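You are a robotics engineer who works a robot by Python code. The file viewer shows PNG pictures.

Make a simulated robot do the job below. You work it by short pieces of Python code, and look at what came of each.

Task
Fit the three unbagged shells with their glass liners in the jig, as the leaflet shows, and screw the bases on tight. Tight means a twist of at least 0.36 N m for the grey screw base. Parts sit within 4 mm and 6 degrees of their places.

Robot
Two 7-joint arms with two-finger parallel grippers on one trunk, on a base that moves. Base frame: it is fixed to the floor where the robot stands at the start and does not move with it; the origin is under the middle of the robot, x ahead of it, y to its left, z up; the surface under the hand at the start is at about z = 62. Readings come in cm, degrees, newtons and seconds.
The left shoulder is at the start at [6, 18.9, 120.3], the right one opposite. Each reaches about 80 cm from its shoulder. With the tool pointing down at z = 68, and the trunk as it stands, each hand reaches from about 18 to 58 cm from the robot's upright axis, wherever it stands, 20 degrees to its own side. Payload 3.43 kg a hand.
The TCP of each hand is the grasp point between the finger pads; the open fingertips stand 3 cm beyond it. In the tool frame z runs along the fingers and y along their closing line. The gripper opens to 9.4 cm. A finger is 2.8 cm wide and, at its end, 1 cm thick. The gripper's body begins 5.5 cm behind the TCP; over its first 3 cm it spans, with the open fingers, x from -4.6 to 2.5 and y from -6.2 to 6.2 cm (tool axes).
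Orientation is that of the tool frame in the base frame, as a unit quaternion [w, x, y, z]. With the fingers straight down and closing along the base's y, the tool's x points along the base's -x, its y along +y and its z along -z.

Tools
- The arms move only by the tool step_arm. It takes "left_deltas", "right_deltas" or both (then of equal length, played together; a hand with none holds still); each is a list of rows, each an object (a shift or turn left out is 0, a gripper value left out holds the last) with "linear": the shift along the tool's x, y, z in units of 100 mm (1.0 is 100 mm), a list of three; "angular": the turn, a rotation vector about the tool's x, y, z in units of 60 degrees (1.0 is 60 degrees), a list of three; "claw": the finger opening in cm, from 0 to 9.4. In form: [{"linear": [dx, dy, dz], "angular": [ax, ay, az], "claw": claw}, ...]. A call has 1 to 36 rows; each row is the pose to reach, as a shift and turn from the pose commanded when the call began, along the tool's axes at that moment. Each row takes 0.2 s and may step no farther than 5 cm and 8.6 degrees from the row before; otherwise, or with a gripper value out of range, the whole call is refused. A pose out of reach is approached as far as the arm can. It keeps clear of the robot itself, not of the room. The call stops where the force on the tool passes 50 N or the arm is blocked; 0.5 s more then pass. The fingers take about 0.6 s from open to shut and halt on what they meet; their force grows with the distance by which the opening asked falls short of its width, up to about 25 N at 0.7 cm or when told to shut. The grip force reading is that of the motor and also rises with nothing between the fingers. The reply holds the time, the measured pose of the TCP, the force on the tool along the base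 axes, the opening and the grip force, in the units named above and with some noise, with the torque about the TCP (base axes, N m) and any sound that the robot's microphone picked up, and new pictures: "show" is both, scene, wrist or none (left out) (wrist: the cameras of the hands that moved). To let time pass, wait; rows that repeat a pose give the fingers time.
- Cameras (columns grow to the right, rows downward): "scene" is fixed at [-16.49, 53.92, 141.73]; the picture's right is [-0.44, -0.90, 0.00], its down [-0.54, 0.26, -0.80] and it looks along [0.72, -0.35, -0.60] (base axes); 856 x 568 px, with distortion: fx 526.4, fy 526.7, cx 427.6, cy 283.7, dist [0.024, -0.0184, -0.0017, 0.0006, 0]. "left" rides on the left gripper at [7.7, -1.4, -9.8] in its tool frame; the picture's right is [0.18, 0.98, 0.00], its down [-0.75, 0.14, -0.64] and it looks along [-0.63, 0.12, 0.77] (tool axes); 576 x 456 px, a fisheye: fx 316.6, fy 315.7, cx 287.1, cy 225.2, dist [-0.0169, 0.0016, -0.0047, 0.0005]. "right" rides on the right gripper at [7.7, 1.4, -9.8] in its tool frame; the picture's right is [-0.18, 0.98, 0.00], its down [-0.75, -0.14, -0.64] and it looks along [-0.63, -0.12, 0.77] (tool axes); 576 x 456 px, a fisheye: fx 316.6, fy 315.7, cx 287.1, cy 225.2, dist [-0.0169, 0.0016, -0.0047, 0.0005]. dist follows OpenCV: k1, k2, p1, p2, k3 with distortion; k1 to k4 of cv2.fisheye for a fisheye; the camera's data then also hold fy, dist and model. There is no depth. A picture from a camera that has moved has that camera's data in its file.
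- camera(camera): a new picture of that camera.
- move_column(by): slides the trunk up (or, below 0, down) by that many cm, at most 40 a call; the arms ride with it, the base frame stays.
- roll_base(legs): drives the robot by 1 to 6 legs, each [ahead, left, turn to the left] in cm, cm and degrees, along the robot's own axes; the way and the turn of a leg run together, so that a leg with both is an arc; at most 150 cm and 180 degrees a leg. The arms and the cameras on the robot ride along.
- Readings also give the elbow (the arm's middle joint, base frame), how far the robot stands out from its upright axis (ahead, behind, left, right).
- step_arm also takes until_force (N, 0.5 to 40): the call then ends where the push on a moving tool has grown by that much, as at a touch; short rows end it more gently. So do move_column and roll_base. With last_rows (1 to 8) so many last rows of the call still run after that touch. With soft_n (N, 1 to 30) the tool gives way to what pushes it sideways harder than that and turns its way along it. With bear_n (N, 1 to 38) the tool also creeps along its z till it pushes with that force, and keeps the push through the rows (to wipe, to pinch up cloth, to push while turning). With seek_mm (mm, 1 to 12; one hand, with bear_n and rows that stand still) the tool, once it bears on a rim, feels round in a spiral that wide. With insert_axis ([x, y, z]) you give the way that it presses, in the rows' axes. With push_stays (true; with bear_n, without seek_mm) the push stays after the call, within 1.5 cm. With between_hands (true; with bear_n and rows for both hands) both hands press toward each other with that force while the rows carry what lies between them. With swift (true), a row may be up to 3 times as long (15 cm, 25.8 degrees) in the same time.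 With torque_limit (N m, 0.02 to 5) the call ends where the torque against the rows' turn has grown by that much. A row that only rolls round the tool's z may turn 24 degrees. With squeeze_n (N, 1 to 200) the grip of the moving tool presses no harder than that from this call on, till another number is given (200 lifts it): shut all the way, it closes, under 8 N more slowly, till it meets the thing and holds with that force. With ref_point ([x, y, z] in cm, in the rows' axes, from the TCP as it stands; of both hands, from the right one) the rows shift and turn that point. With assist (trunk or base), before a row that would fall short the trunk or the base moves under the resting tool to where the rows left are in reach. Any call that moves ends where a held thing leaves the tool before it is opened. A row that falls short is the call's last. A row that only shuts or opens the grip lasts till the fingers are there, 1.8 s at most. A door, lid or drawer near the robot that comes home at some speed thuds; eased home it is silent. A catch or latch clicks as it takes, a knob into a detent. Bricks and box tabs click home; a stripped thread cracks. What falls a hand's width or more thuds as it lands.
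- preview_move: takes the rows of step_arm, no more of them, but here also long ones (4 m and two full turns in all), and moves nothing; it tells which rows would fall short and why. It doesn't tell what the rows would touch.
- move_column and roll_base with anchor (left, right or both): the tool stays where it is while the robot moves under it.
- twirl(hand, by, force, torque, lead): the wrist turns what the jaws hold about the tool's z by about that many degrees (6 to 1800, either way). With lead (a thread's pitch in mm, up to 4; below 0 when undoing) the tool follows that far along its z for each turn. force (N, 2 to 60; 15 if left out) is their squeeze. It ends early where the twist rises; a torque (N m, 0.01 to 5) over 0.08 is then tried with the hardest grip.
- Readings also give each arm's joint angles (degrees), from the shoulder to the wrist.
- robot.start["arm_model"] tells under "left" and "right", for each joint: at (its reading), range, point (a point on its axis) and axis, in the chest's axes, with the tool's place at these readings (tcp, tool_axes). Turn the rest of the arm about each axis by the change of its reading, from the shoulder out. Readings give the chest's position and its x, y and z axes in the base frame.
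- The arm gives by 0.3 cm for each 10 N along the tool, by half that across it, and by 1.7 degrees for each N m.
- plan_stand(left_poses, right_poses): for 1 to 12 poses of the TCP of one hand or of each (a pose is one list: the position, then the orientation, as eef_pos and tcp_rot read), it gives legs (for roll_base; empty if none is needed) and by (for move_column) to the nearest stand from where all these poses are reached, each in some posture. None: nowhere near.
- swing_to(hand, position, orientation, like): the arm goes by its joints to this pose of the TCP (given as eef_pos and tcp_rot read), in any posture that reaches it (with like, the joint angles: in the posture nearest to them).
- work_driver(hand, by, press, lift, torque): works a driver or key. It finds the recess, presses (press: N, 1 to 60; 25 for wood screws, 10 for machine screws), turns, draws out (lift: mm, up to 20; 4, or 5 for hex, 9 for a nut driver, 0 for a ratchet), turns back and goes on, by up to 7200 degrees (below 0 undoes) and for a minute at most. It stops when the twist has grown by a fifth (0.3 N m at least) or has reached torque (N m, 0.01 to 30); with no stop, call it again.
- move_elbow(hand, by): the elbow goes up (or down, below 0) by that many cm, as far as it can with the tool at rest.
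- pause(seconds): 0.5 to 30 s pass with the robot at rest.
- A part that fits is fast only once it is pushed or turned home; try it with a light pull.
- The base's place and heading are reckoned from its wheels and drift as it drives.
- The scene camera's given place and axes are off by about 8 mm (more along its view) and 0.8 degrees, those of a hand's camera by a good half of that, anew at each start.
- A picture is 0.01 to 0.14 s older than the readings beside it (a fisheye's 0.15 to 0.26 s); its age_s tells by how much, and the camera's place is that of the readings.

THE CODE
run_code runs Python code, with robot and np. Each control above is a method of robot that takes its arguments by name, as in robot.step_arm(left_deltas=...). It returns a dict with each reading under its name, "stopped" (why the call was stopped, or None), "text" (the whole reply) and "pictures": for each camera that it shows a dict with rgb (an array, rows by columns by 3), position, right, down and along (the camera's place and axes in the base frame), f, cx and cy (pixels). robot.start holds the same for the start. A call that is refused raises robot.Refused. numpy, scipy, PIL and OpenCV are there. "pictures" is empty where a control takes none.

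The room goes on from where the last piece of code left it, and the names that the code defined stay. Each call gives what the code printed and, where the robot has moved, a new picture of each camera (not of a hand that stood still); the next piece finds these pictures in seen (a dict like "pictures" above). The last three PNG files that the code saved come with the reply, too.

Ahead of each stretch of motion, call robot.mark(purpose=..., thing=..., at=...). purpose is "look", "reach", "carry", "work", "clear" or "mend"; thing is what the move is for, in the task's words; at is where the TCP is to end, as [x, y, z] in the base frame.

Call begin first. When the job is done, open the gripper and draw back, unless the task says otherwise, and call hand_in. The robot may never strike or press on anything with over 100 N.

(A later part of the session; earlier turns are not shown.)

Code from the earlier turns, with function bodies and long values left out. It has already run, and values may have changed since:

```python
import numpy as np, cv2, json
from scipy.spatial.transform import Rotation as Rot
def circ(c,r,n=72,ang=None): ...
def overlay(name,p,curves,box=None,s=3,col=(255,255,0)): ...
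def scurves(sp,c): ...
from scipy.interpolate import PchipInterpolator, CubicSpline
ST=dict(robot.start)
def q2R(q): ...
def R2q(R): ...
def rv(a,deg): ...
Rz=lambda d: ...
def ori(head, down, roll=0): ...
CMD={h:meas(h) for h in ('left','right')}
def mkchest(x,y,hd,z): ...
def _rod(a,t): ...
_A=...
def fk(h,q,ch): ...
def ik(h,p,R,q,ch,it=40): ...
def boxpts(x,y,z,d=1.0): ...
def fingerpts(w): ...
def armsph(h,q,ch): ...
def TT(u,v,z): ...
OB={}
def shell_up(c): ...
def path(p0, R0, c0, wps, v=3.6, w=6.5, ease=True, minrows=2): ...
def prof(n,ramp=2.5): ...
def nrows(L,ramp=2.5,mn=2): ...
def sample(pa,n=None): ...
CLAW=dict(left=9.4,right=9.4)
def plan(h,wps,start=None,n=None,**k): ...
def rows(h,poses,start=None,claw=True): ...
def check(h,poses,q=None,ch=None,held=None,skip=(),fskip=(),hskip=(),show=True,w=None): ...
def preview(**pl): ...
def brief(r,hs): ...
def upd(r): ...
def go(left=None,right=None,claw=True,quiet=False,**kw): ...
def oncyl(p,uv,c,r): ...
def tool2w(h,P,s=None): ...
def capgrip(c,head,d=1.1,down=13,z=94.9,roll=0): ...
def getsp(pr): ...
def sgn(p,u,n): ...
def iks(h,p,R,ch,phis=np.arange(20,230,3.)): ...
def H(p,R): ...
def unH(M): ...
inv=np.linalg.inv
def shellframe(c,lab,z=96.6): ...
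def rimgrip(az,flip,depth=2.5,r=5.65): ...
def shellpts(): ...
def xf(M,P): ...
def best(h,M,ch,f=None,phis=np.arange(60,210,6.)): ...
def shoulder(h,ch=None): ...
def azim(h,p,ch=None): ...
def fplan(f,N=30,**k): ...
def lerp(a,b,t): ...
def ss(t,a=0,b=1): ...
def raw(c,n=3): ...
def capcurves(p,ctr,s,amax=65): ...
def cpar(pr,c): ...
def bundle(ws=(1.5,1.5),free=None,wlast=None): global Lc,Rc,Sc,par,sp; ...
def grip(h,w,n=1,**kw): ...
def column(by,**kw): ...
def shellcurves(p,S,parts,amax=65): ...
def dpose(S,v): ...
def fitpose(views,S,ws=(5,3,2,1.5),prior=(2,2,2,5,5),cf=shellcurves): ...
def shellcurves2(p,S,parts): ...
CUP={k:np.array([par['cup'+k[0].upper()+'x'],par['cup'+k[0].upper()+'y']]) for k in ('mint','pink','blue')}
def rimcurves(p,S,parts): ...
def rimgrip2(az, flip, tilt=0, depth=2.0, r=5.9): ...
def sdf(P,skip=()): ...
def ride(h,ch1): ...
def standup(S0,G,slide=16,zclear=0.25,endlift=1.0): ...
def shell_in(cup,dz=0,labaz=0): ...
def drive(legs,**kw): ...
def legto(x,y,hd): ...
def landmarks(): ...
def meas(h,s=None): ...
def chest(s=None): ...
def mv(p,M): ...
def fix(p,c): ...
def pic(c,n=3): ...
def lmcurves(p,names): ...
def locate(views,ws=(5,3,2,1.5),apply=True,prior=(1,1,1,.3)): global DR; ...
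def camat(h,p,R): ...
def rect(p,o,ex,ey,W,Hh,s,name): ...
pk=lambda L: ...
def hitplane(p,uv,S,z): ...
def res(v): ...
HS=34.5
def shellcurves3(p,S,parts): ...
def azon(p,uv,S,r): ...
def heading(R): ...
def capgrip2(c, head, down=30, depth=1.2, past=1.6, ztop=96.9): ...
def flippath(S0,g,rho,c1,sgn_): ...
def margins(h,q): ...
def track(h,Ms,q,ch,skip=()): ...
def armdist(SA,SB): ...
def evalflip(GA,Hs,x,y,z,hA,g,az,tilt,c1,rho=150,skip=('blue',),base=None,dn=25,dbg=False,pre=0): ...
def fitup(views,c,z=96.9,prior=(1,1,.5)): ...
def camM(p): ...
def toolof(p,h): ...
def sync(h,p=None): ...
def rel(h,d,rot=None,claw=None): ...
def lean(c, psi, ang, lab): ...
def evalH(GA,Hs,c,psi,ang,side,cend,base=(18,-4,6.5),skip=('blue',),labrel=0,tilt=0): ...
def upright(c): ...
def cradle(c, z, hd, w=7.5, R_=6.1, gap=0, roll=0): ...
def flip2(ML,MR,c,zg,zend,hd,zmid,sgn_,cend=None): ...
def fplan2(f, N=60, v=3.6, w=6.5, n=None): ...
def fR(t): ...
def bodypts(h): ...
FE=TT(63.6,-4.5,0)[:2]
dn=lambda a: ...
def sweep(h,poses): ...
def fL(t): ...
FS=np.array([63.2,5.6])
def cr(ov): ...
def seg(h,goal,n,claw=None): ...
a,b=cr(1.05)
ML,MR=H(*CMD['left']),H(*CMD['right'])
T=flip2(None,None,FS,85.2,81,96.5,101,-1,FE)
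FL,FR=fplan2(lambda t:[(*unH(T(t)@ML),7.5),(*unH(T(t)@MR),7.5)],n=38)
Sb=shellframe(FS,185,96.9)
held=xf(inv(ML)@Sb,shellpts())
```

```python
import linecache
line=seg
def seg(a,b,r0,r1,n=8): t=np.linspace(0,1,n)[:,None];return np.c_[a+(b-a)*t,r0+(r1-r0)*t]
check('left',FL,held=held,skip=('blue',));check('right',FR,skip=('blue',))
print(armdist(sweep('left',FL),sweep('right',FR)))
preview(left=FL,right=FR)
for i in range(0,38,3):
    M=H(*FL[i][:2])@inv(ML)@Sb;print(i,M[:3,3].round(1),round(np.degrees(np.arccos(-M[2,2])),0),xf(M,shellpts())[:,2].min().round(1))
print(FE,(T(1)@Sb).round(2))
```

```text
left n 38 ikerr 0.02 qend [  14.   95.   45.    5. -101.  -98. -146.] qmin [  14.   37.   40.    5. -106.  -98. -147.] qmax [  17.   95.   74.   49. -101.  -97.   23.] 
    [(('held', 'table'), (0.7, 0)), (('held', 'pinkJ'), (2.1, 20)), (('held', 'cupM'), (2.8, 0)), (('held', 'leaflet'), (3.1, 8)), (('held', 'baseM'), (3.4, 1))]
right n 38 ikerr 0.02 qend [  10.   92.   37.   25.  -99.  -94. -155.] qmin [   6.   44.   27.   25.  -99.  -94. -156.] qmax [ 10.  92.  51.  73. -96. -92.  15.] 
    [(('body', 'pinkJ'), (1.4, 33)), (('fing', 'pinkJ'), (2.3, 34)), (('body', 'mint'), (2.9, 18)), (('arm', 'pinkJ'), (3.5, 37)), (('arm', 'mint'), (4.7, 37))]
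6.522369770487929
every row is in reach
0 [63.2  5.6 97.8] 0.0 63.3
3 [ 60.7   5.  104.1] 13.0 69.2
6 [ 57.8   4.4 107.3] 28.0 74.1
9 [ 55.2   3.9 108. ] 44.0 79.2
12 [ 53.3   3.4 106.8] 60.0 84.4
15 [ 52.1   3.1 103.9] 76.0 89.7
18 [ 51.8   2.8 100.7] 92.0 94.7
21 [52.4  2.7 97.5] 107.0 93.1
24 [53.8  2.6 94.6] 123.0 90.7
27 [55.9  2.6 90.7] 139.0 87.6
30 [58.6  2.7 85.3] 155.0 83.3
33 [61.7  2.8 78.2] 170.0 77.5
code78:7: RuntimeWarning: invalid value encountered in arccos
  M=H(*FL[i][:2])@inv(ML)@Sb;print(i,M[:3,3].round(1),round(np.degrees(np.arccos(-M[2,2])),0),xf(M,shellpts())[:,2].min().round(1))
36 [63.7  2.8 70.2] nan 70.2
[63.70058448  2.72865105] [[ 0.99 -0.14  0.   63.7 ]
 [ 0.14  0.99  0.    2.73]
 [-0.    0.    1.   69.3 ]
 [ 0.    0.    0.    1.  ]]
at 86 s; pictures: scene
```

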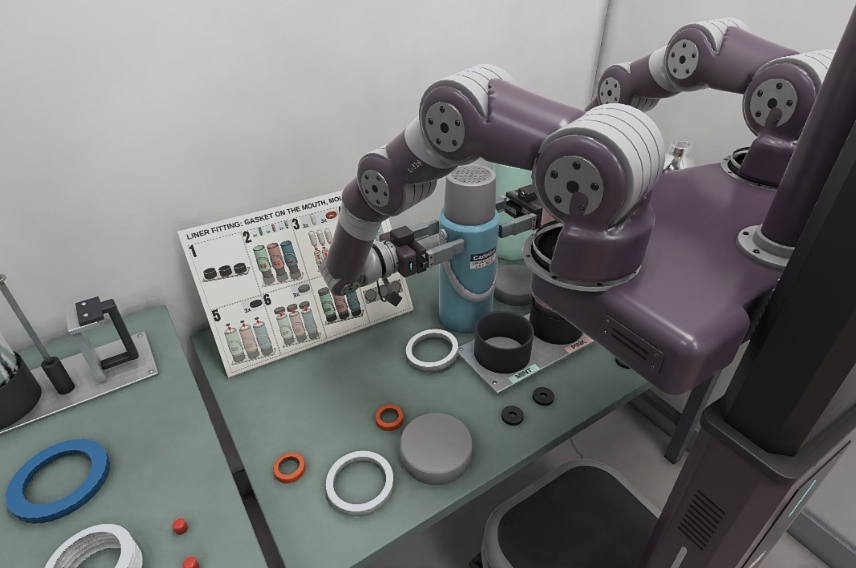

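```python
robot.mark(purpose='carry',thing='blue shell',at=[float(x) for x in FR[-1][0]])
r=go(left=FL[:7],right=FR[:7])
sq=abs(r['left_wrist_force'][1]);ok=sq>14 and not r['stopped']
pl=pic('left',1);pr=pic('right',1)
Sx=H(*meas('left'))@inv(ML)@Sb
S1=fitpose([(pic('scene',1),'top sh cap body'),(pl,'body'),(pr,'body')],Sx,cf=shellcurves3,prior=(1,1,1,3,3))
print(sq,ok)
```

```text
t 88.0 stopped: None
  left [62.9, 12.35, 97.03] F [-3.2, 22.1, -2.7] T [-0.05, 0.02, 0.09] w 7.69 g 4.1 q [17.7, 51.5, 53.5, 48.4, -105.9, -97.8, -3.3]
  right [64.37, -2.61, 96.9] F [3.0, -21.1, -1.8] T [0.1, 0.01, -0.22] w 7.69 g 4.3 q [7.9, 56.5, 35.4, 71.7, -96.6, -91.9, -12.3]
  | left joints allow a turn about the tool's z of: [180.0, -180.0]
  | right joints allow a turn about the tool's z of: [180.0, -170.0]
fit [-0.03 -0.83  0.02 -0.47 -0.15] cost/pt 0.33 n 121
22.1 True
at 88 s; pictures: scene, right, left
```

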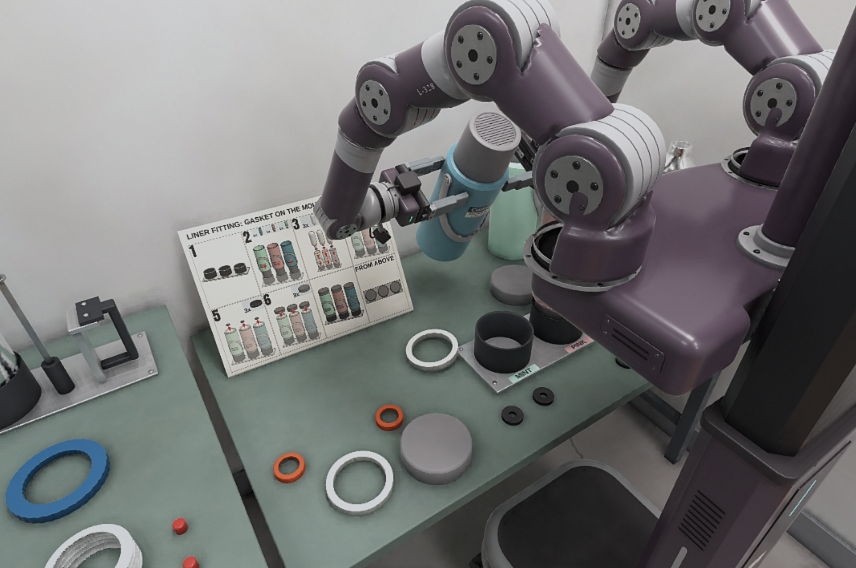

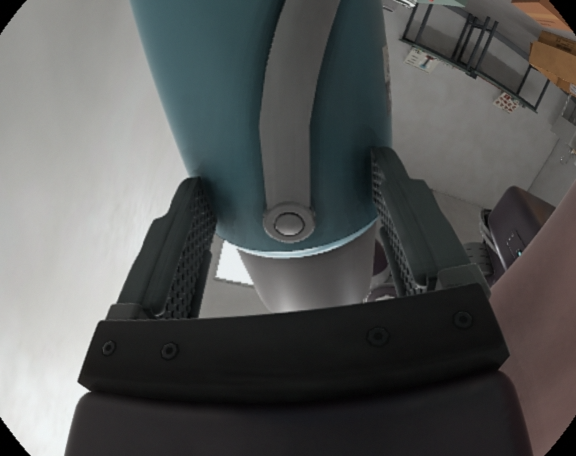

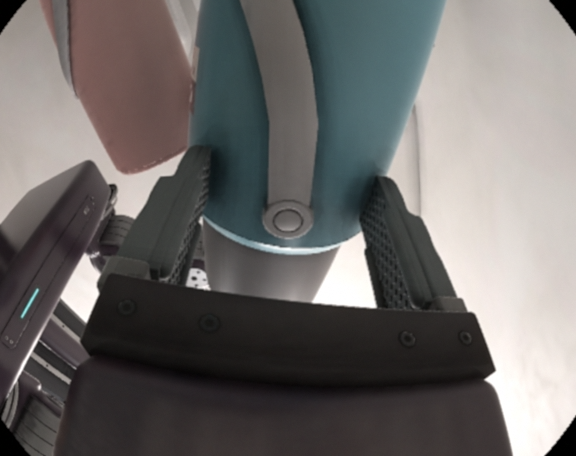

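```python
r=go(left=FL[7:],right=FR[7:])
ps=pic('scene');pl=pic('left');pr=pic('right')
Sx=H(*CMD['left'])@inv(ML)@Sb
S1=fitpose([(ps,'cap body'),(pl,'body'),(pr,'body')],Sx,cf=shellcurves3,prior=(1,1,.3,3,3))
print(S1.round(3))
```

```text
t 94.7 stopped: None
  left [63.08, 10.11, 81.06] F [-4.6, 21.7, -2.5] T [-0.03, -0.1, -0.29] w 7.72 g 5.6 q [14.7, 81.5, 52.0, 15.8, -103.3, -97.6, -150.4]
  right [64.69, -4.8, 81.03] F [3.9, -21.6, -1.1] T [0.08, 0.09, 0.1] w 7.7 g 5.2 q [10.9, 79.6, 48.5, 26.8, -99.8, -94.5, -155.2]
  | left joints allow a turn about the tool's z of: [20.0, -330.0]
  | right joints allow a turn about the tool's z of: [330.0, -20.0]
fit [-0.31 -0.15  0.   -1.07  0.95] cost/pt 0.39 n 75
[[ 9.900e-01 -1.390e-01  1.400e-02  6.342e+01]
 [ 1.390e-01  9.900e-01  2.100e-02  2.533e+00]
 [-1.600e-02 -1.900e-02  1.000e+00  6.930e+01]
 [ 0.000e+00  0.000e+00  0.000e+00  1.000e+00]]
at 95 s; pictures: scene, right, left
```

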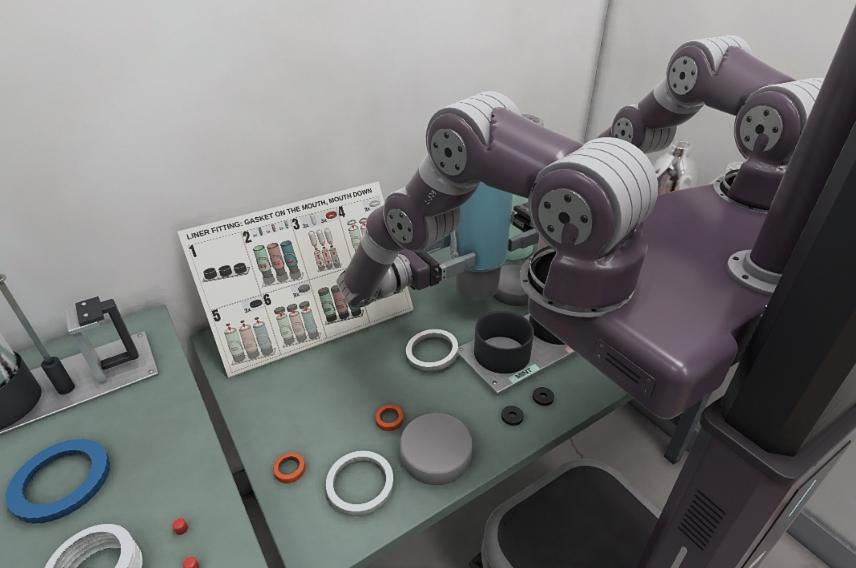

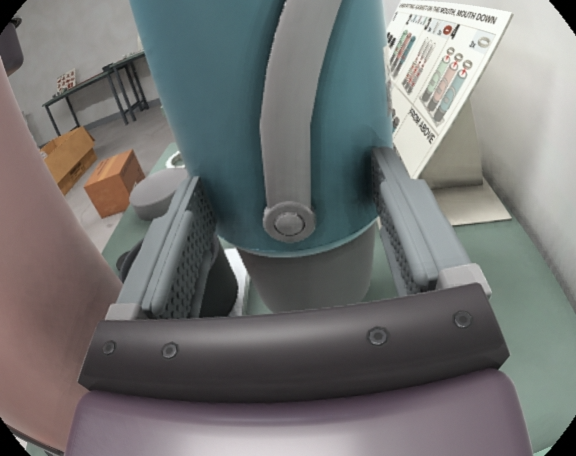

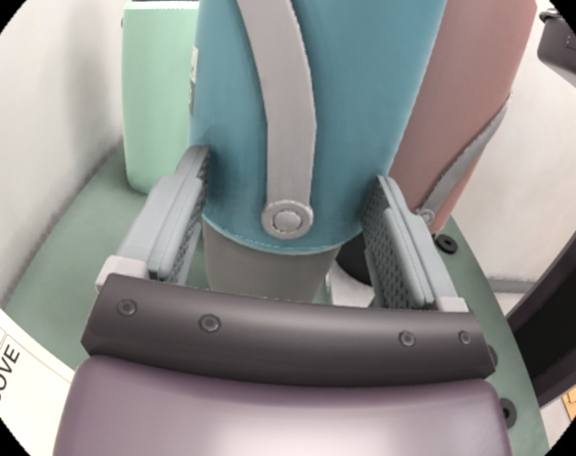

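```python
print(chest()[0],ST['trunk travel'] if 'trunk travel' in ST else '')
dnL=line('left',(CMD['left'][0]+[0,0,-7],CMD['left'][1]),8);dnR=line('right',(CMD['right'][0]+[0,0,-7],CMD['right'][1]),8)
check('left',dnL,skip=('blue',),held=xf(inv(H(*CMD['left']))@S1,shellpts()));check('right',dnR,skip=('blue',))
preview(left=dnL,right=dnR)
c_,R_=chest();ch2=(c_+[0,0,-7],R_)
check('left',dnL[-1:],ch=ch2,skip=('blue',));check('right',dnR[-1:],ch=ch2,skip=('blue',))
# how the pink shell was pinched
import glob
keys=sorted([k for k in linecache.cache if k.startswith('code')],key=lambda s:int(s[4:]))
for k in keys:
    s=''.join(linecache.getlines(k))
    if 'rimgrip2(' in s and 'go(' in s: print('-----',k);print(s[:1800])
```

```text
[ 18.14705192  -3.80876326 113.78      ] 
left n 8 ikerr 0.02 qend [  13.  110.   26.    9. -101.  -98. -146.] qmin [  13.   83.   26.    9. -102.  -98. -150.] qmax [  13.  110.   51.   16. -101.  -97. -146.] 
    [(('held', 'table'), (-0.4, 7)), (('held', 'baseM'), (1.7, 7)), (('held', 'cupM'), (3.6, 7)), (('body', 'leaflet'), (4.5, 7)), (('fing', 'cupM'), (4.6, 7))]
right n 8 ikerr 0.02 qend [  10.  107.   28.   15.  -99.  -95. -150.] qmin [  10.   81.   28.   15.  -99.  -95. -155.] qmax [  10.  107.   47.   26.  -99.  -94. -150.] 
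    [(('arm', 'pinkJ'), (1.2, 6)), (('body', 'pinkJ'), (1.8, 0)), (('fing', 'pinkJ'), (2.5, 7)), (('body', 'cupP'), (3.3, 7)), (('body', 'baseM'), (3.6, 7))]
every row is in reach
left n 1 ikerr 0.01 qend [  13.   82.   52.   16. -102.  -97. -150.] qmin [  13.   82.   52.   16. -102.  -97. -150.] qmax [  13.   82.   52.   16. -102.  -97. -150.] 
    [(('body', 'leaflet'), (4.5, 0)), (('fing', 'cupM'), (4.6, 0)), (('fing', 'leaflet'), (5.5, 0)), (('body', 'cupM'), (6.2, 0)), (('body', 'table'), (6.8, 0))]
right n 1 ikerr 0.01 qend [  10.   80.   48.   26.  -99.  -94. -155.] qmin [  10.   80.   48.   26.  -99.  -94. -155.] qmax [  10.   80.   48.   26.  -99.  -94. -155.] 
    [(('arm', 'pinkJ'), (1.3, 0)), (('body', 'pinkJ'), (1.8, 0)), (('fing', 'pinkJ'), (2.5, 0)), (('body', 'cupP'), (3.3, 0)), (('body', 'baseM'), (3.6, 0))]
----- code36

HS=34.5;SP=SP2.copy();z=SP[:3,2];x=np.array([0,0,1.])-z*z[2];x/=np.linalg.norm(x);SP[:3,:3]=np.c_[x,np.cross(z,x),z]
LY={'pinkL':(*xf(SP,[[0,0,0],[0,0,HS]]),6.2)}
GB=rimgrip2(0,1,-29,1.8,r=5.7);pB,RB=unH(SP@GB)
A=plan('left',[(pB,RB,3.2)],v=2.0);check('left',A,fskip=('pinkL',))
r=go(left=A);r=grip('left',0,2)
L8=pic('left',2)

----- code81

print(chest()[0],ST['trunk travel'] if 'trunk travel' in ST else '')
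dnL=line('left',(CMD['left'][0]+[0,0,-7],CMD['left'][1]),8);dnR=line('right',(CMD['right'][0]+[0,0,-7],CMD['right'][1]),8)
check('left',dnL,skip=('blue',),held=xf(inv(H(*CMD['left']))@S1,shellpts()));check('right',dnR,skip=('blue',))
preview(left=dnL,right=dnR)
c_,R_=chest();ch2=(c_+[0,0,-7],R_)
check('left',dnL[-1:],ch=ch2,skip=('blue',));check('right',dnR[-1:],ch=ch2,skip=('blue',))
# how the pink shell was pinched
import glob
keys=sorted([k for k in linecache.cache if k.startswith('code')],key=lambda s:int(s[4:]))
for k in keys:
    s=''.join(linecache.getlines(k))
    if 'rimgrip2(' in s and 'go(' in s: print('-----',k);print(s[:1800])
at 95 s; pictures: scene
```

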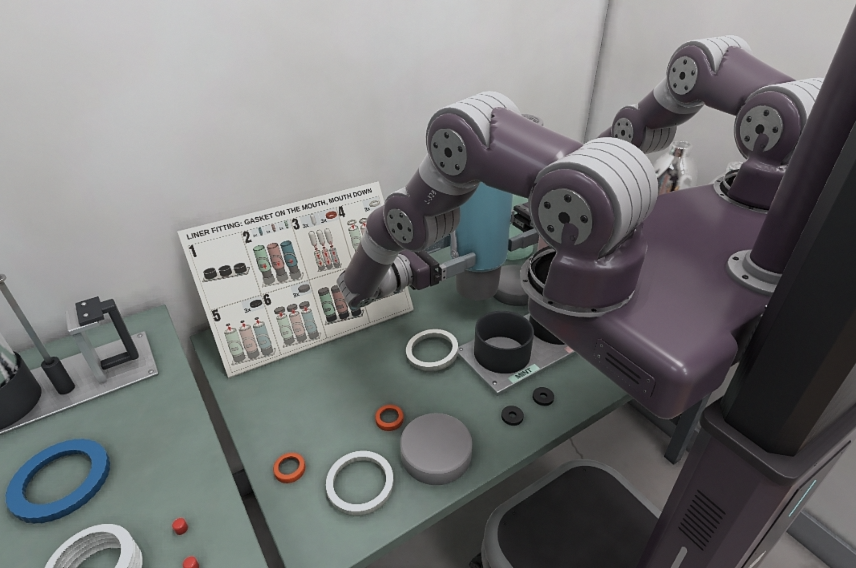

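```python
def down(hs,d,n,ease=True,**kw):
    pl={}
    for h in hs:
        p,R=CMD[h];s=ss(np.arange(1,n+1)/n) if ease else np.arange(1,n+1)/n
        pl[h]=[(p+np.array([0,0,-d*x]),R,CLAW[h]) for x in s]
    return go(**pl,**kw)
r=down(('left','right'),5.9,5)
r=down(('left','right'),1.5,8,ease=False,until_force=3)
```

```text
t 96.0 stopped: None
  left [63.33, 10.07, 75.18] F [-4.8, 20.6, -1.6] T [0.01, -0.06, -0.47] w 7.72 g 5.6 q [14.5, 105.1, 31.1, 9.5, -102.9, -98.5, -147.0]
  right [64.8, -4.92, 75.06] F [4.4, -21.4, -1.5] T [0.12, 0.11, -0.02] w 7.71 g 4.6 q [11.0, 100.5, 33.4, 17.3, -99.4, -95.0, -151.6]
  | left joints allow a turn about the tool's z of: [20.0, -330.0]
  | right joints allow a turn about the tool's z of: [330.0, -20.0]
t 98.2 stopped: stopped in row 8 (right hand): the force on the tool changed by as much as was asked; the commanded pose now lies on the row's line, as far along as the tool got
  left [63.17, 10.06, 73.92] F [0.4, 3.4, 0.5] T [0.0, -0.03, -0.01] w 7.53 g 1.0 q [14.5, 111.2, 24.6, 8.9, -102.7, -98.6, -146.1]
  right [64.88, -5.08, 73.98] F [0.0, -2.5, -0.9] T [0.02, -0.03, 0.06] w 7.52 g 0.8 q [11.2, 106.7, 27.6, 15.1, -99.7, -95.5, -149.9]
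  | left joints allow a turn about the tool's z of: [30.0, -280.0]
  | right joints allow a turn about the tool's z of: [330.0, -20.0]
  | stopped in row 8 (right hand): the force on the tool changed by as much as was asked; the commanded pose now lies on the row's line, as far along as the tool got
at 98 s; pictures: scene, right, left
```

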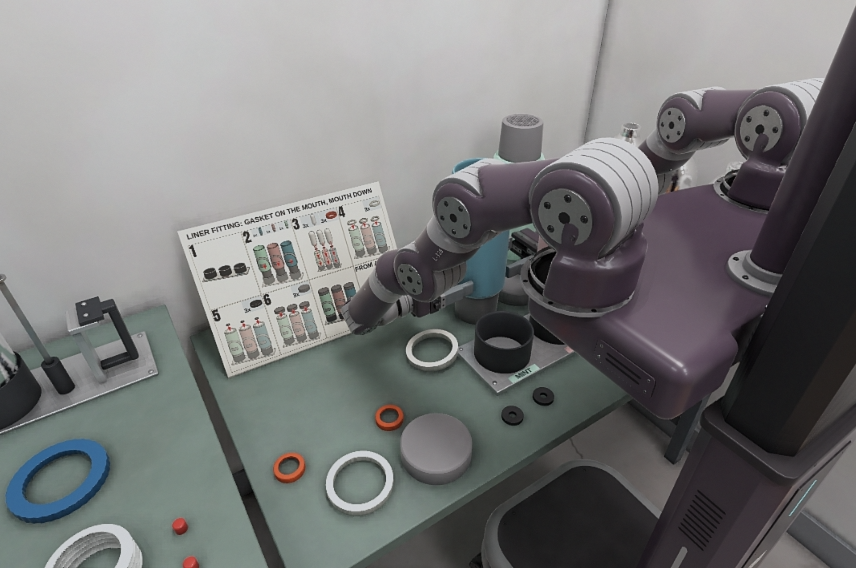

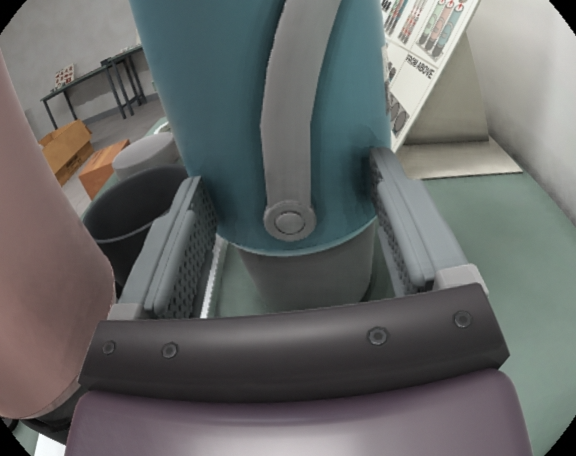

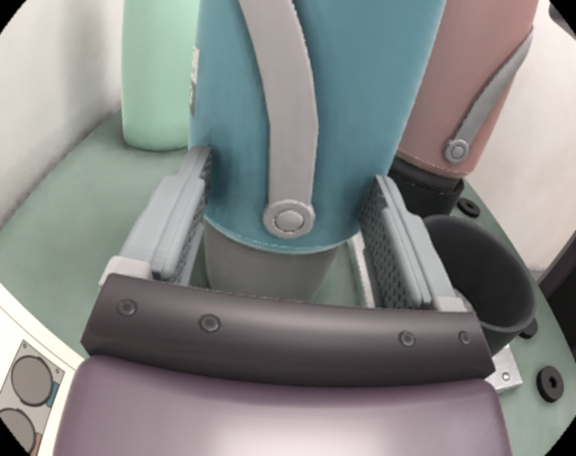

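```python
print(_A['right'][5],_A['left'][5])
ps=pic('scene');pl=pic('left');pr=pic('right')
sync('left',pl);sync('right',pr)
S1[2,3]=62.3
S2=fitpose([(ps,'cap body'),(pl,'body'),(pr,'body')],S1,cf=shellcurves3,prior=(1,1,.1,2,2));print(S2.round(3))
def inverted(c,z=62.3): return [(*c,5.1,z,z+8.5),(*c,6.15,z+8,z+HS),(*c,6.9,z+9.5,z+25)]
cB=S2[:2,3].copy();OB['blue']=inverted(cB)
def back(h,d,up=0): p,R=CMD[h];return (p-R[:,2]*d+[0,0,up],R,CLAW[h])
WL=plan('left',[back('left',3.3),back('left',9,5)],v=2.5,n=8);WR=plan('right',[back('right',2.8),back('right',3.6,5)],v=2.5,n=8)
qL=check('left',WL[2:]);qR=check('right',WR[2:]);preview(left=WL,right=WR)
c_,R_=chest();ch2=(c_+[0,0,20],R_)
pa,Ra=WR[-1][0]+[0,0,20],WR[-1][1]
SBs=H(np.r_[cB,62.3],Rz(8))
GBl=rimgrip2(88,1,0,2.0,r=5.8)
for fl in (1,-1):
    G=rimgrip2(88,fl,0,2.0,r=5.8)
    print(fl,best('right',SBs@G,ch2),best('right',H([0,0,10],np.eye(3))@SBs@G,ch2),best('right',shell_in('blue')@G,ch2),best('right',shell_in('blue',9)@G,ch2))
```

```text
[[-129.  129.]
 [ -18.  155.]
 [ -26.   95.]
 [   2.  147.]
 [-164.  164.]
 [-115.   55.]
 [-172.  172.]] [[-129.  129.]
 [ -18.  155.]
 [ -26.   95.]
 [   2.  147.]
 [-164.  164.]
 [-115.   55.]
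 [-172.  172.]]
fit [-0.26  0.11  0.    1.62  0.79] cost/pt 0.41 n 62
[[ 9.9000e-01 -1.3900e-01  3.1000e-02  6.3148e+01]
 [ 1.3900e-01  9.9000e-01 -5.0000e-03  2.6090e+00]
 [-3.0000e-02  1.0000e-02  9.9900e-01  6.2302e+01]
 [ 0.0000e+00  0.0000e+00  0.0000e+00  1.0000e+00]]
left n 6 ikerr 0.02 qend [  25.  101.   32.    8. -111. -106. -143.] qmin [  19.  101.   14.    8. -111. -106. -143.] qmax [  25.  118.   32.    9. -106. -102. -143.] 
    [(('fing', 'blue'), (1.9, 0)), (('body', 'leaflet'), (4.6, 0)), (('fing', 'leaflet'), (5.4, 0)), (('fing', 'cupM'), (5.8, 0)), (('body', 'table'), (6.8, 0))]
right n 6 ikerr 0.01 qend [  16.   89.   41.   20. -104.  -98. -152.] qmin [  15.   89.   23.   14. -104.  -98. -152.] qmax [  16.  110.   41.   20. -103.  -98. -148.] 
    [(('fing', 'blue'), (1.2, 0)), (('fing', 'pinkJ'), (2.4, 1)), (('body', 'mint'), (2.8, 5)), (('body', 'pinkJ'), (3.1, 0)), (('arm', 'pinkJ'), (3.2, 0))]
every row is in reach
1 (np.float64(25.108922124827377), array([-33.08321275,  69.14336484,  17.14330132,  63.71333385,
        -0.1284318 ,  29.89107788,  33.81194834])) (np.float64(19.108870082918216), array([-33.09671126,  52.2696383 ,  19.53814416,  72.19221754,
        -0.10922038,  35.89112992,  33.80142086])) (np.float64(15.03249299745923), array([ 24.60784974,  22.26202854,  75.31859919,  76.41937227,
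         0.56244095,   5.88671759, 156.967507  ])) (np.float64(15.051702608317754), array([ 24.62669561,  19.74080273,  46.51543758, 107.74375969,
         0.5627989 ,   5.88673693, 156.94829739]))
-1 (np.float64(25.108922124827377), array([-3.30832128e+01,  6.91433648e+01,  1.71433013e+01,  6.37133338e+01,
       -1.28431798e-01,  2.98910779e+01, -1.46188052e+02])) (np.float64(19.108870082918216), array([-3.30967113e+01,  5.22696383e+01,  1.95381442e+01,  7.21922175e+01,
       -1.09220380e-01,  3.58911299e+01, -1.46198579e+02])) (np.float64(44.89835904916055), array([ 24.60784974,  42.84666199,  41.05169706, 102.10164095,
        -0.54186417,  -6.11119041, -21.97950482])) (np.float64(37.74080272680666), array([ 24.62669561,  19.74080273,  46.51543758, 107.74375969,
         0.5627989 ,   5.88673693, -23.05170261]))
at 98 s; pictures: scene
```

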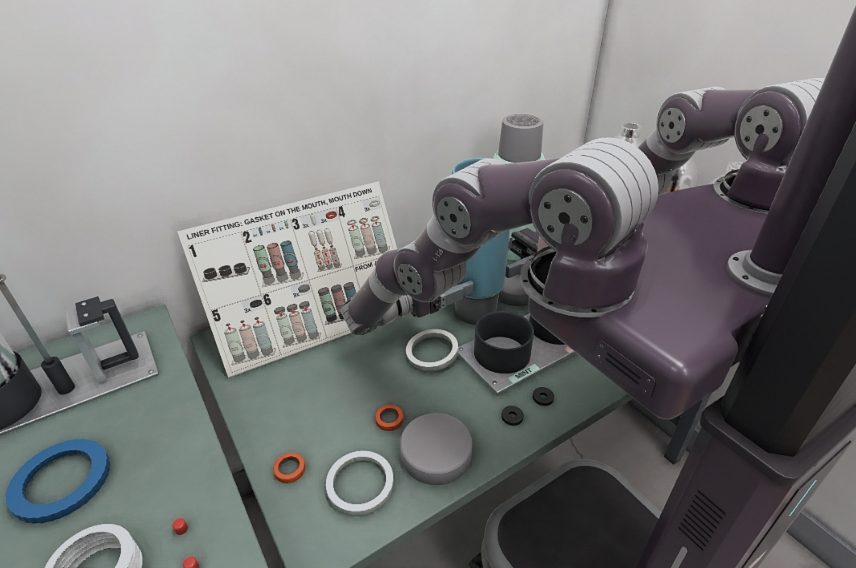

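```python
robot.mark(purpose='clear',thing='blue shell',at=[float(x) for x in WR[-1][0]+[0,0,20]])
r=go(left=WL,right=WR)
r=column(20)
ps=pic('scene');pl=pic('left');pr=pic('right')
sync('left',pl);sync('right',pr)
S2=fitpose([(ps,'top cap body outF'),(pl,'body'),(pr,'body')],SBs,cf=shellcurves3,prior=(1,1,.3,.5,.5));print(S2.round(3))
overlay('a.png',ps,[shellcurves3(ps,S2,'top cap body outF')[0]],(400,100,600,350),4)
```

```text
t 100.2 stopped: None
  left [62.36, 18.85, 79.09] F [0.8, 0.0, 0.0] T [0.01, 0.02, -0.04] w 7.52 g 0.1 q [25.6, 97.6, 26.2, 22.2, -112.3, -104.0, -149.2]
  right [65.15, -8.58, 78.96] F [-0.7, -0.6, 0.0] T [0.01, 0.0, 0.04] w 7.49 g 0.1 q [16.0, 87.7, 42.4, 21.8, -104.2, -97.1, -152.8]
  | left joints allow a turn about the tool's z of: [30.0, -320.0]
  | right joints allow a turn about the tool's z of: [330.0, -20.0]
t 103.1 stopped: None
  left [62.36, 19.02, 98.94] F [0.1, 0.4, -0.5] T [-0.03, -0.01, 0.04] w 7.52 g 0.1 q [25.6, 96.0, 28.1, 22.0, -112.4, -104.0, -149.3]
  right [65.27, -8.52, 98.9] F [0.2, -0.6, 0.0] T [0.02, -0.01, -0.03] w 7.49 g 0.2 q [16.0, 86.4, 44.1, 21.1, -104.2, -97.2, -152.6]
[18.45, -4.0, 133.2]
fit [ 0.42 -0.07 -0.01 -0.1   0.31] cost/pt 0.45 n 146
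[[ 9.9000e-01 -1.3900e-01  5.0000e-03  6.3569e+01]
 [ 1.3900e-01  9.9000e-01  3.0000e-03  2.5940e+00]
 [-5.0000e-03 -2.0000e-03  1.0000e+00  6.2291e+01]
 [ 0.0000e+00  0.0000e+00  0.0000e+00  1.0000e+00]]
at 103 s; pictures: scene, right, left, a.png
```

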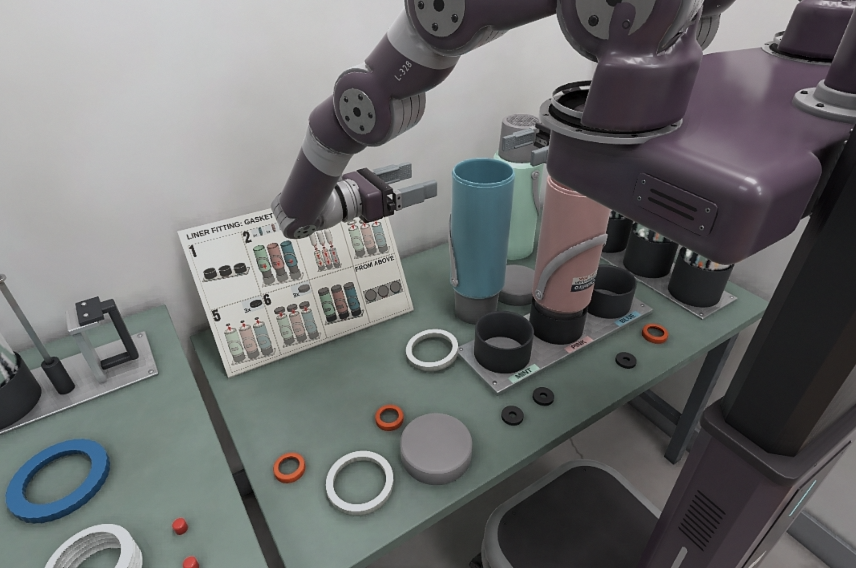

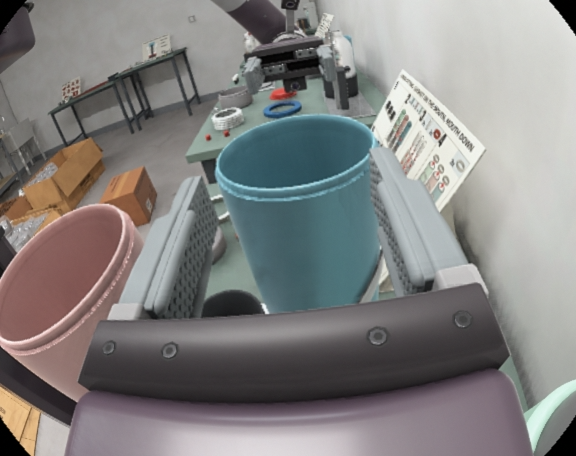

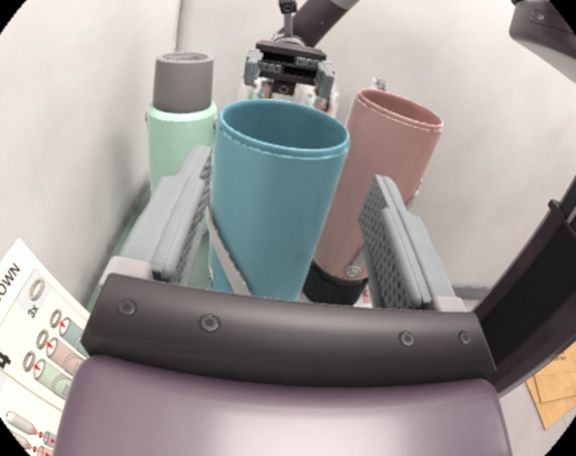

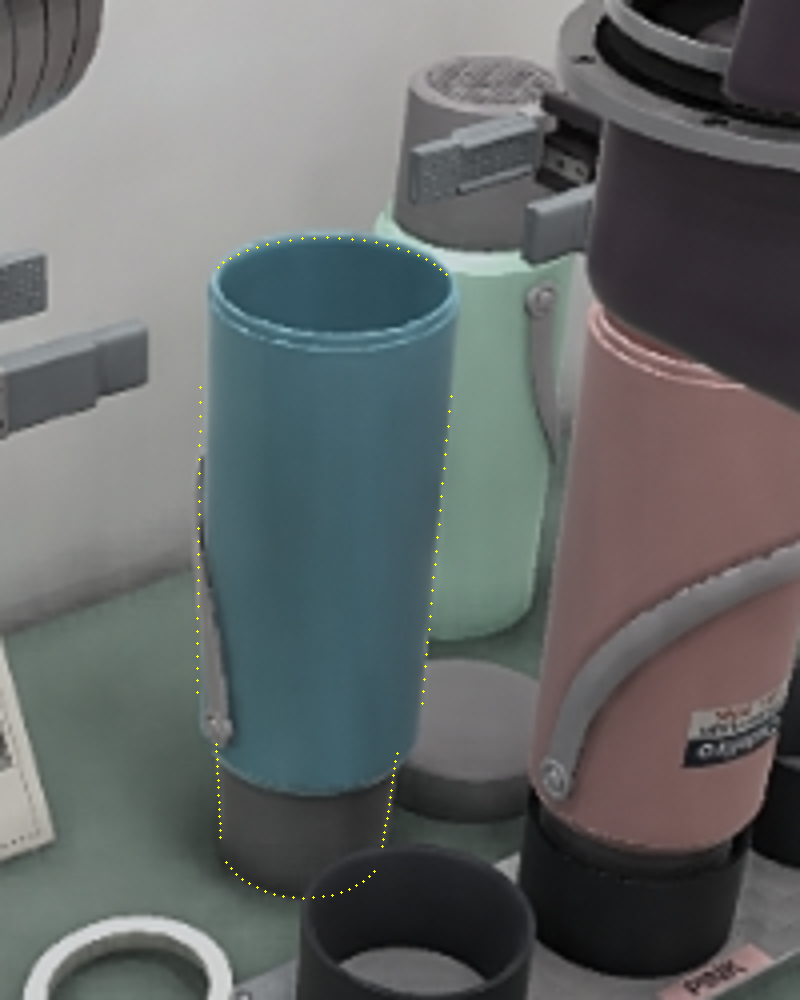

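```python
S2=fitpose([(ps,'top cap outF'),(pl,'inN outF'),(pr,'inN outF')],S2,cf=shellcurves3,prior=(1,1,.3,.3,.3));print(S2[:3,2:].round(3))
cB=S2[:2,3]+S2[:2,2]*HS;OB['blue']=inverted(cB);SBs=H(np.r_[cB,S2[2,3]],Rz(8))
G=rimgrip2(88,-1,0,2.0,r=5.8);pG,RG=unH(SBs@G)
def rollof(R,hd,dn): return np.degrees(Rot.from_matrix(ori(hd,dn).T@R).as_rotvec()[2])
pa,Ra=CMD['right'];W0=pa-Ra[:,2]*20.5;W1=pG+[0,0,20.5+6.5];az1=azim('right',W1)
r0=rollof(Ra,96.5,0);r1=rollof(RG,az1,90);print(r0,r1,az1)
if abs(r0-r1)>180: r0+=360*np.sign(r1-r0)
def fR(t):
    W=lerp(W0,W1,ss(t,.12,.95));W[2]=lerp(W0[2],W1[2]+1.5,ss(t,0,.55))-1.5*ss(t,.85,1);az=azim('right',W)
    Rn=ori(lerp(96.5,az,ss(t,.1,.55)),30*ss(t,.2,.55)+60*ss(t,.48,.97),lerp(r0,r1,ss(t,.3,1)))
    return W+Rn[:,2]*20.5,Rn,float(lerp(7.5,3.6,ss(t,.5,.9)))
AR=fplan(fR,N=60,v=4.2,w=7.5)
pb,Rb_=CMD['left'];l0=rollof(Rb_,-83.5,0);print(l0)
sgnL=1 if (ik('left',pb,Rb_@Rz(10),ST['left_joint angles'],chest())[0][6]>ST['left_joint angles'][6]) else -1
def fL(t): return pb+np.array([-1,3,0])*ss(t),Rb_@Rz(sgnL*180*t),7.5
AL=fplan(fL,N=60,n=len(AR))
qR=check('right',AR);qL=check('left',AL);print(armdist(sweep('left',AL),sweep('right',AR)))
for a in AR[::2]: print(a[0].round(1),a[1][:,2].round(2))
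preview(left=AL,right=AR)
```

```text
fit [-0.28 -0.02  0.1  -0.61  0.6 ] cost/pt 0.47 n 127
[[1.4000e-02 6.3296e+01]
 [1.4000e-02 2.5310e+00]
 [1.0000e+00 6.2391e+01]]
-179.83170837815535 -146.37321540142128 39.626784598578716
-179.87123896687964
right n 24 ikerr 0.02 qend [ -33.   48.   44.   46.   -0.   42. -146.] qmin [ -33.   24.   44.   23. -104.  -98. -170.] qmax [  16.   83.   71.   50.    1.   42. -146.] 
    [(('fing', 'blue'), (1.6, 23)), (('fing', 'pinkJ'), (3.4, 0)), (('body', 'pinkJ'), (4.3, 0)), (('body', 'mint'), (4.6, 0)), (('fing', 'wallB'), (5.5, 10))]
left n 24 ikerr 0.01 qend [  29.  105.    3.   42. -117. -104.   26.] qmin [  25.   97.    3.   22. -117. -104. -147.] qmax [  29.  105.   27.   42. -112. -103.   26.] 
    [(('fing', 'blue'), (7.4, 1)), (('body', 'leaflet'), (10.7, 12)), (('fing', 'leaflet'), (14.9, 1)), (('body', 'blue'), (15.5, 0)), (('arm', 'leaflet'), (16.9, 1))]
5.915640422792448
[ 65.1  -8.4 100.4] [-0.11  0.99 -0.  ]
[ 68.6  -7.7 105.6] [ 0.06  1.   -0.  ]
[ 73.6  -7.1 108.7] [ 0.32  0.95 -0.02]
[ 78.   -7.5 110.5] [ 0.54  0.84 -0.09]
[ 81.3  -8.5 111.7] [ 0.72  0.67 -0.18]
[ 83.3  -9.6 112.5] [ 0.83  0.48 -0.29]
[ 83.4  -9.1 113. ] [ 0.86  0.3  -0.42]
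[ 81.   -2.6 111.8] [ 0.78  0.27 -0.57]
[ 77.    3.9 108.5] [ 0.62  0.31 -0.72]
[ 72.3   7.6 105.5] [ 0.41  0.26 -0.87]
[ 67.6   9.1 103.5] [ 0.2   0.15 -0.97]
[ 63.7   9.1 102.2] [ 0.02  0.02 -1.  ]
every row is in reach
at 103 s; pictures: scene
```

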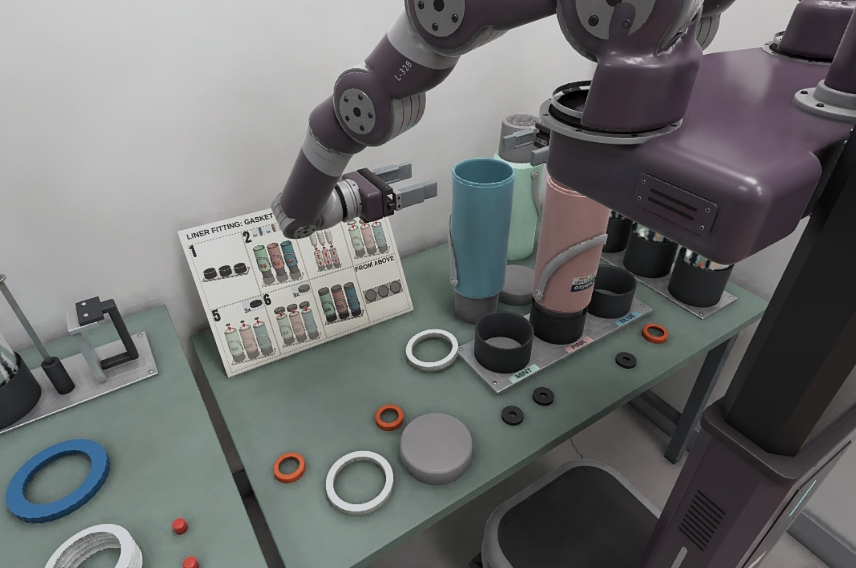

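```python
robot.mark(purpose='reach',thing='blue shell',at=[float(x) for x in pG])
r=go(left=AL,right=AR)
pr=pic('right',2);pl=pic('left',2);ps=pic('scene',2)
S3=fitpose([(ps,'top cap outF'),(pr,'inN outF')],SBs,cf=shellcurves3,prior=(1,1,.2,.1,.1));print(S3[:3,2:].round(3))
overlay('a.png',pr,[shellcurves3(pr,S3,'inN outF')[0],circ((*CUP['pink'],97.9),5.75)],None,2)
```

```text
t 109.3 stopped: None
  left [61.32, 22.07, 99.17] F [0.5, -0.5, 1.5] T [0.02, 0.01, 0.0] w 7.52 g 0.1 q [29.3, 103.7, 4.7, 42.0, -116.8, -104.0, 25.6]
  right [63.22, 8.62, 101.42] F [0.1, -0.2, 0.2] T [0.05, -0.04, 0.0] w 3.59 g 0.1 q [-33.2, 47.1, 44.0, 48.1, -0.1, 40.4, -146.0]
  | left joints allow a turn about the tool's z of: [210.0, -140.0]
  | right joints allow a turn about the tool's z of: [310.0, -20.0]
fit [-0.29 -0.35  0.03 -0.03  0.12] cost/pt 0.49 n 76
[[2.0000e-03 6.3539e+01]
 [1.0000e-03 2.6460e+00]
 [1.0000e+00 6.2424e+01]]
at 109 s; pictures: scene, right, left, a.png
```

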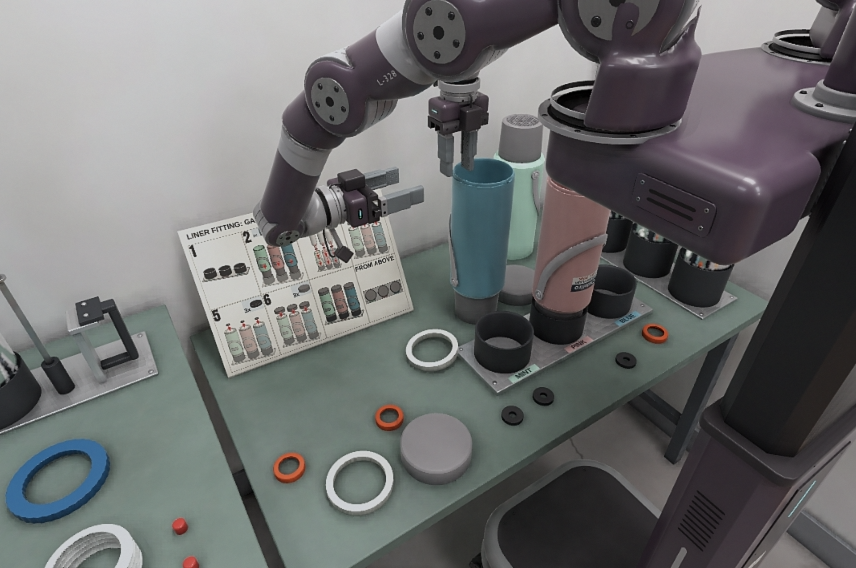

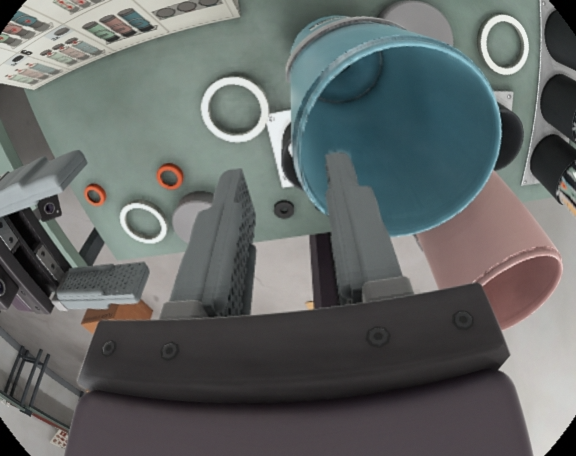

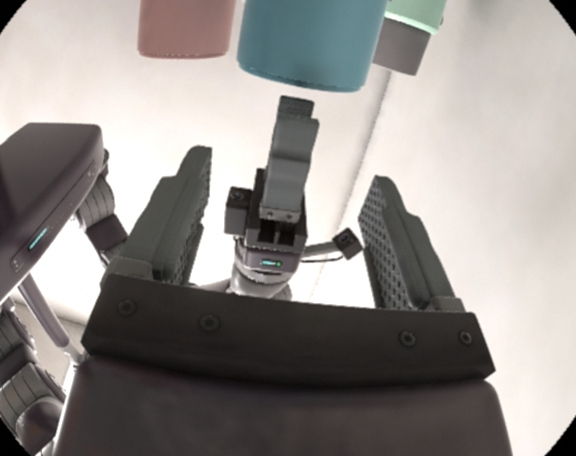

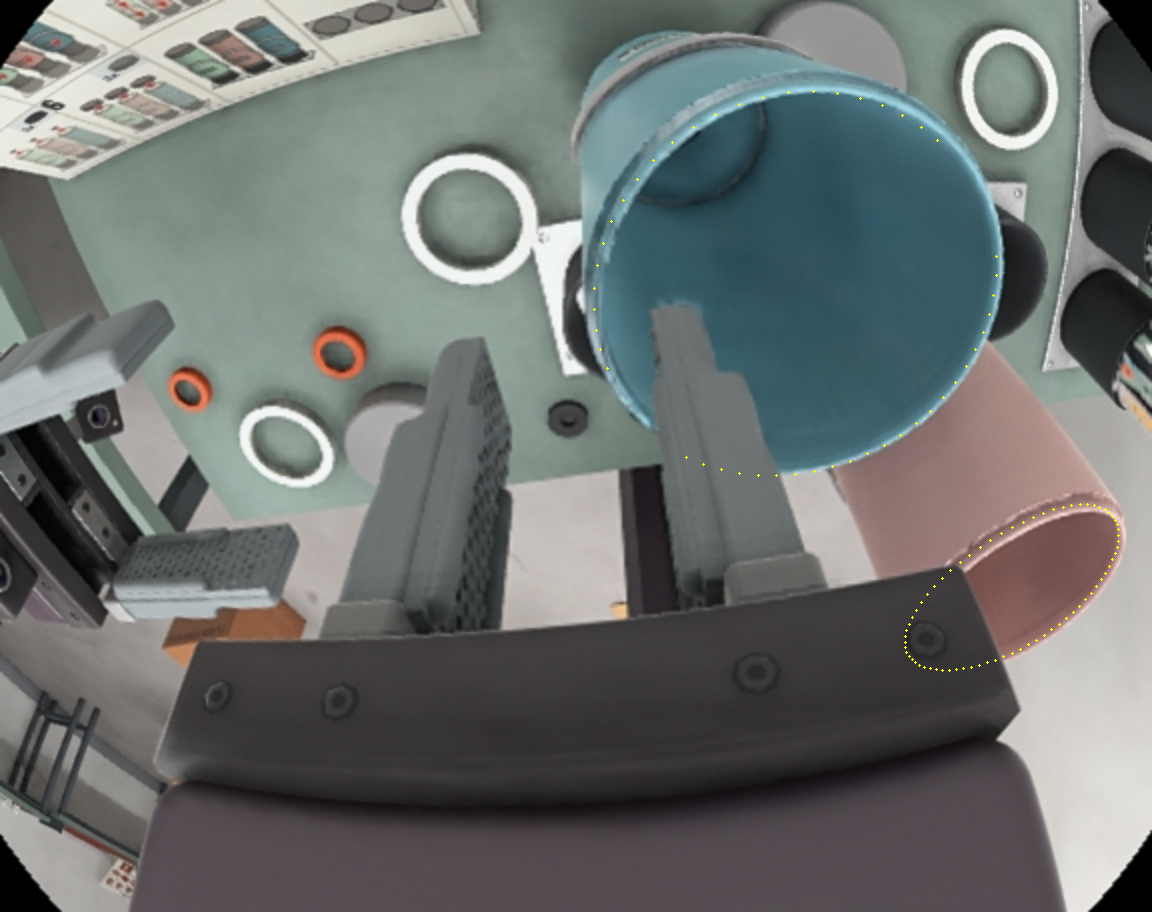

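```python
cB=S3[:2,3]+S3[:2,2]*HS;SBs=H(np.r_[cB,62.4],Rz(8));pG,RG=unH(SBs@G)
A=line('right',(pG,RG),5);r=go(right=A,quiet=True);r=grip('right',0,2)
pr=pic('right',2);ps=pic('scene',2);pl=pic('left',2)
S4=fitpose([(ps,'top cap'),(pr,'inN outF'),(pl,'body')],SBs,cf=shellcurves3,prior=(1,1,.2,1,1));print(S4[:3,2:].round(3))
GB=inv(SBs)@H(*CMD['right'])
cs=CubicSpline([0,.3,.62,.82,1],np.array([cB,[66,-8],[63.5,-19],[57.5,-23.8],CUP['blue']]))
def fS(t):
    return H(np.r_[cs(ss(t,.1,1)),62.4+9.3*ss(t,0,.26)],Rz(8-181.5*ss(t,.08,.97)))
A=fplan(lambda t:(*unH(fS(t)@GB),0),N=60,v=3.2,w=7.5)
check('right',A,held=xf(inv(GB),np.vstack([shellpts(),circ((0,0,22),6.9,ang=np.radians(np.arange(-90,91,10)))])),skip=('blue',));preview(right=A)
```

```text
t 111.4 stopped: None
  right [63.14, 8.39, 94.86] F [-0.3, -0.3, -0.3] T [0.05, 0.02, -0.02] w 0.88 g 25.2 q [-33.0, 58.5, 42.3, 42.5, 0.1, 36.4, -146.3]
  | right joints allow a turn about the tool's z of: [310.0, -20.0]
fit [-0.8  -0.03  0.03  0.03  1.19] cost/pt 0.46 n 61
[[2.1000e-02 6.2815e+01]
 [2.0000e-03 2.5340e+00]
 [1.0000e+00 6.2432e+01]]
right n 28 ikerr 0.01 qend [ 25.   5.  70.  91.   0.  15. -23.] qmin [ -33.    5.   42.   43.    0.   15. -147.] qmax [ 25.  58.  70.  91.   0.  44. -23.] 
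    [(('held', 'table'), (0.8, 0)), (('held', 'cupB'), (1.7, 25)), (('held', 'pinkJ'), (1.8, 27)), (('held', 'baseM'), (1.9, 1)), (('held', 'mint'), (4.2, 14))]
right hand would fall short: row 28 (row 28: joint 5, 7 at its end (1 is at the shoulder); short by 0.2 cm and 46.0 degrees; another posture of the arm reaches the last pose; with assist the robot looks for a place from which the rows are in reach)
at 111 s; pictures: scene, right
```

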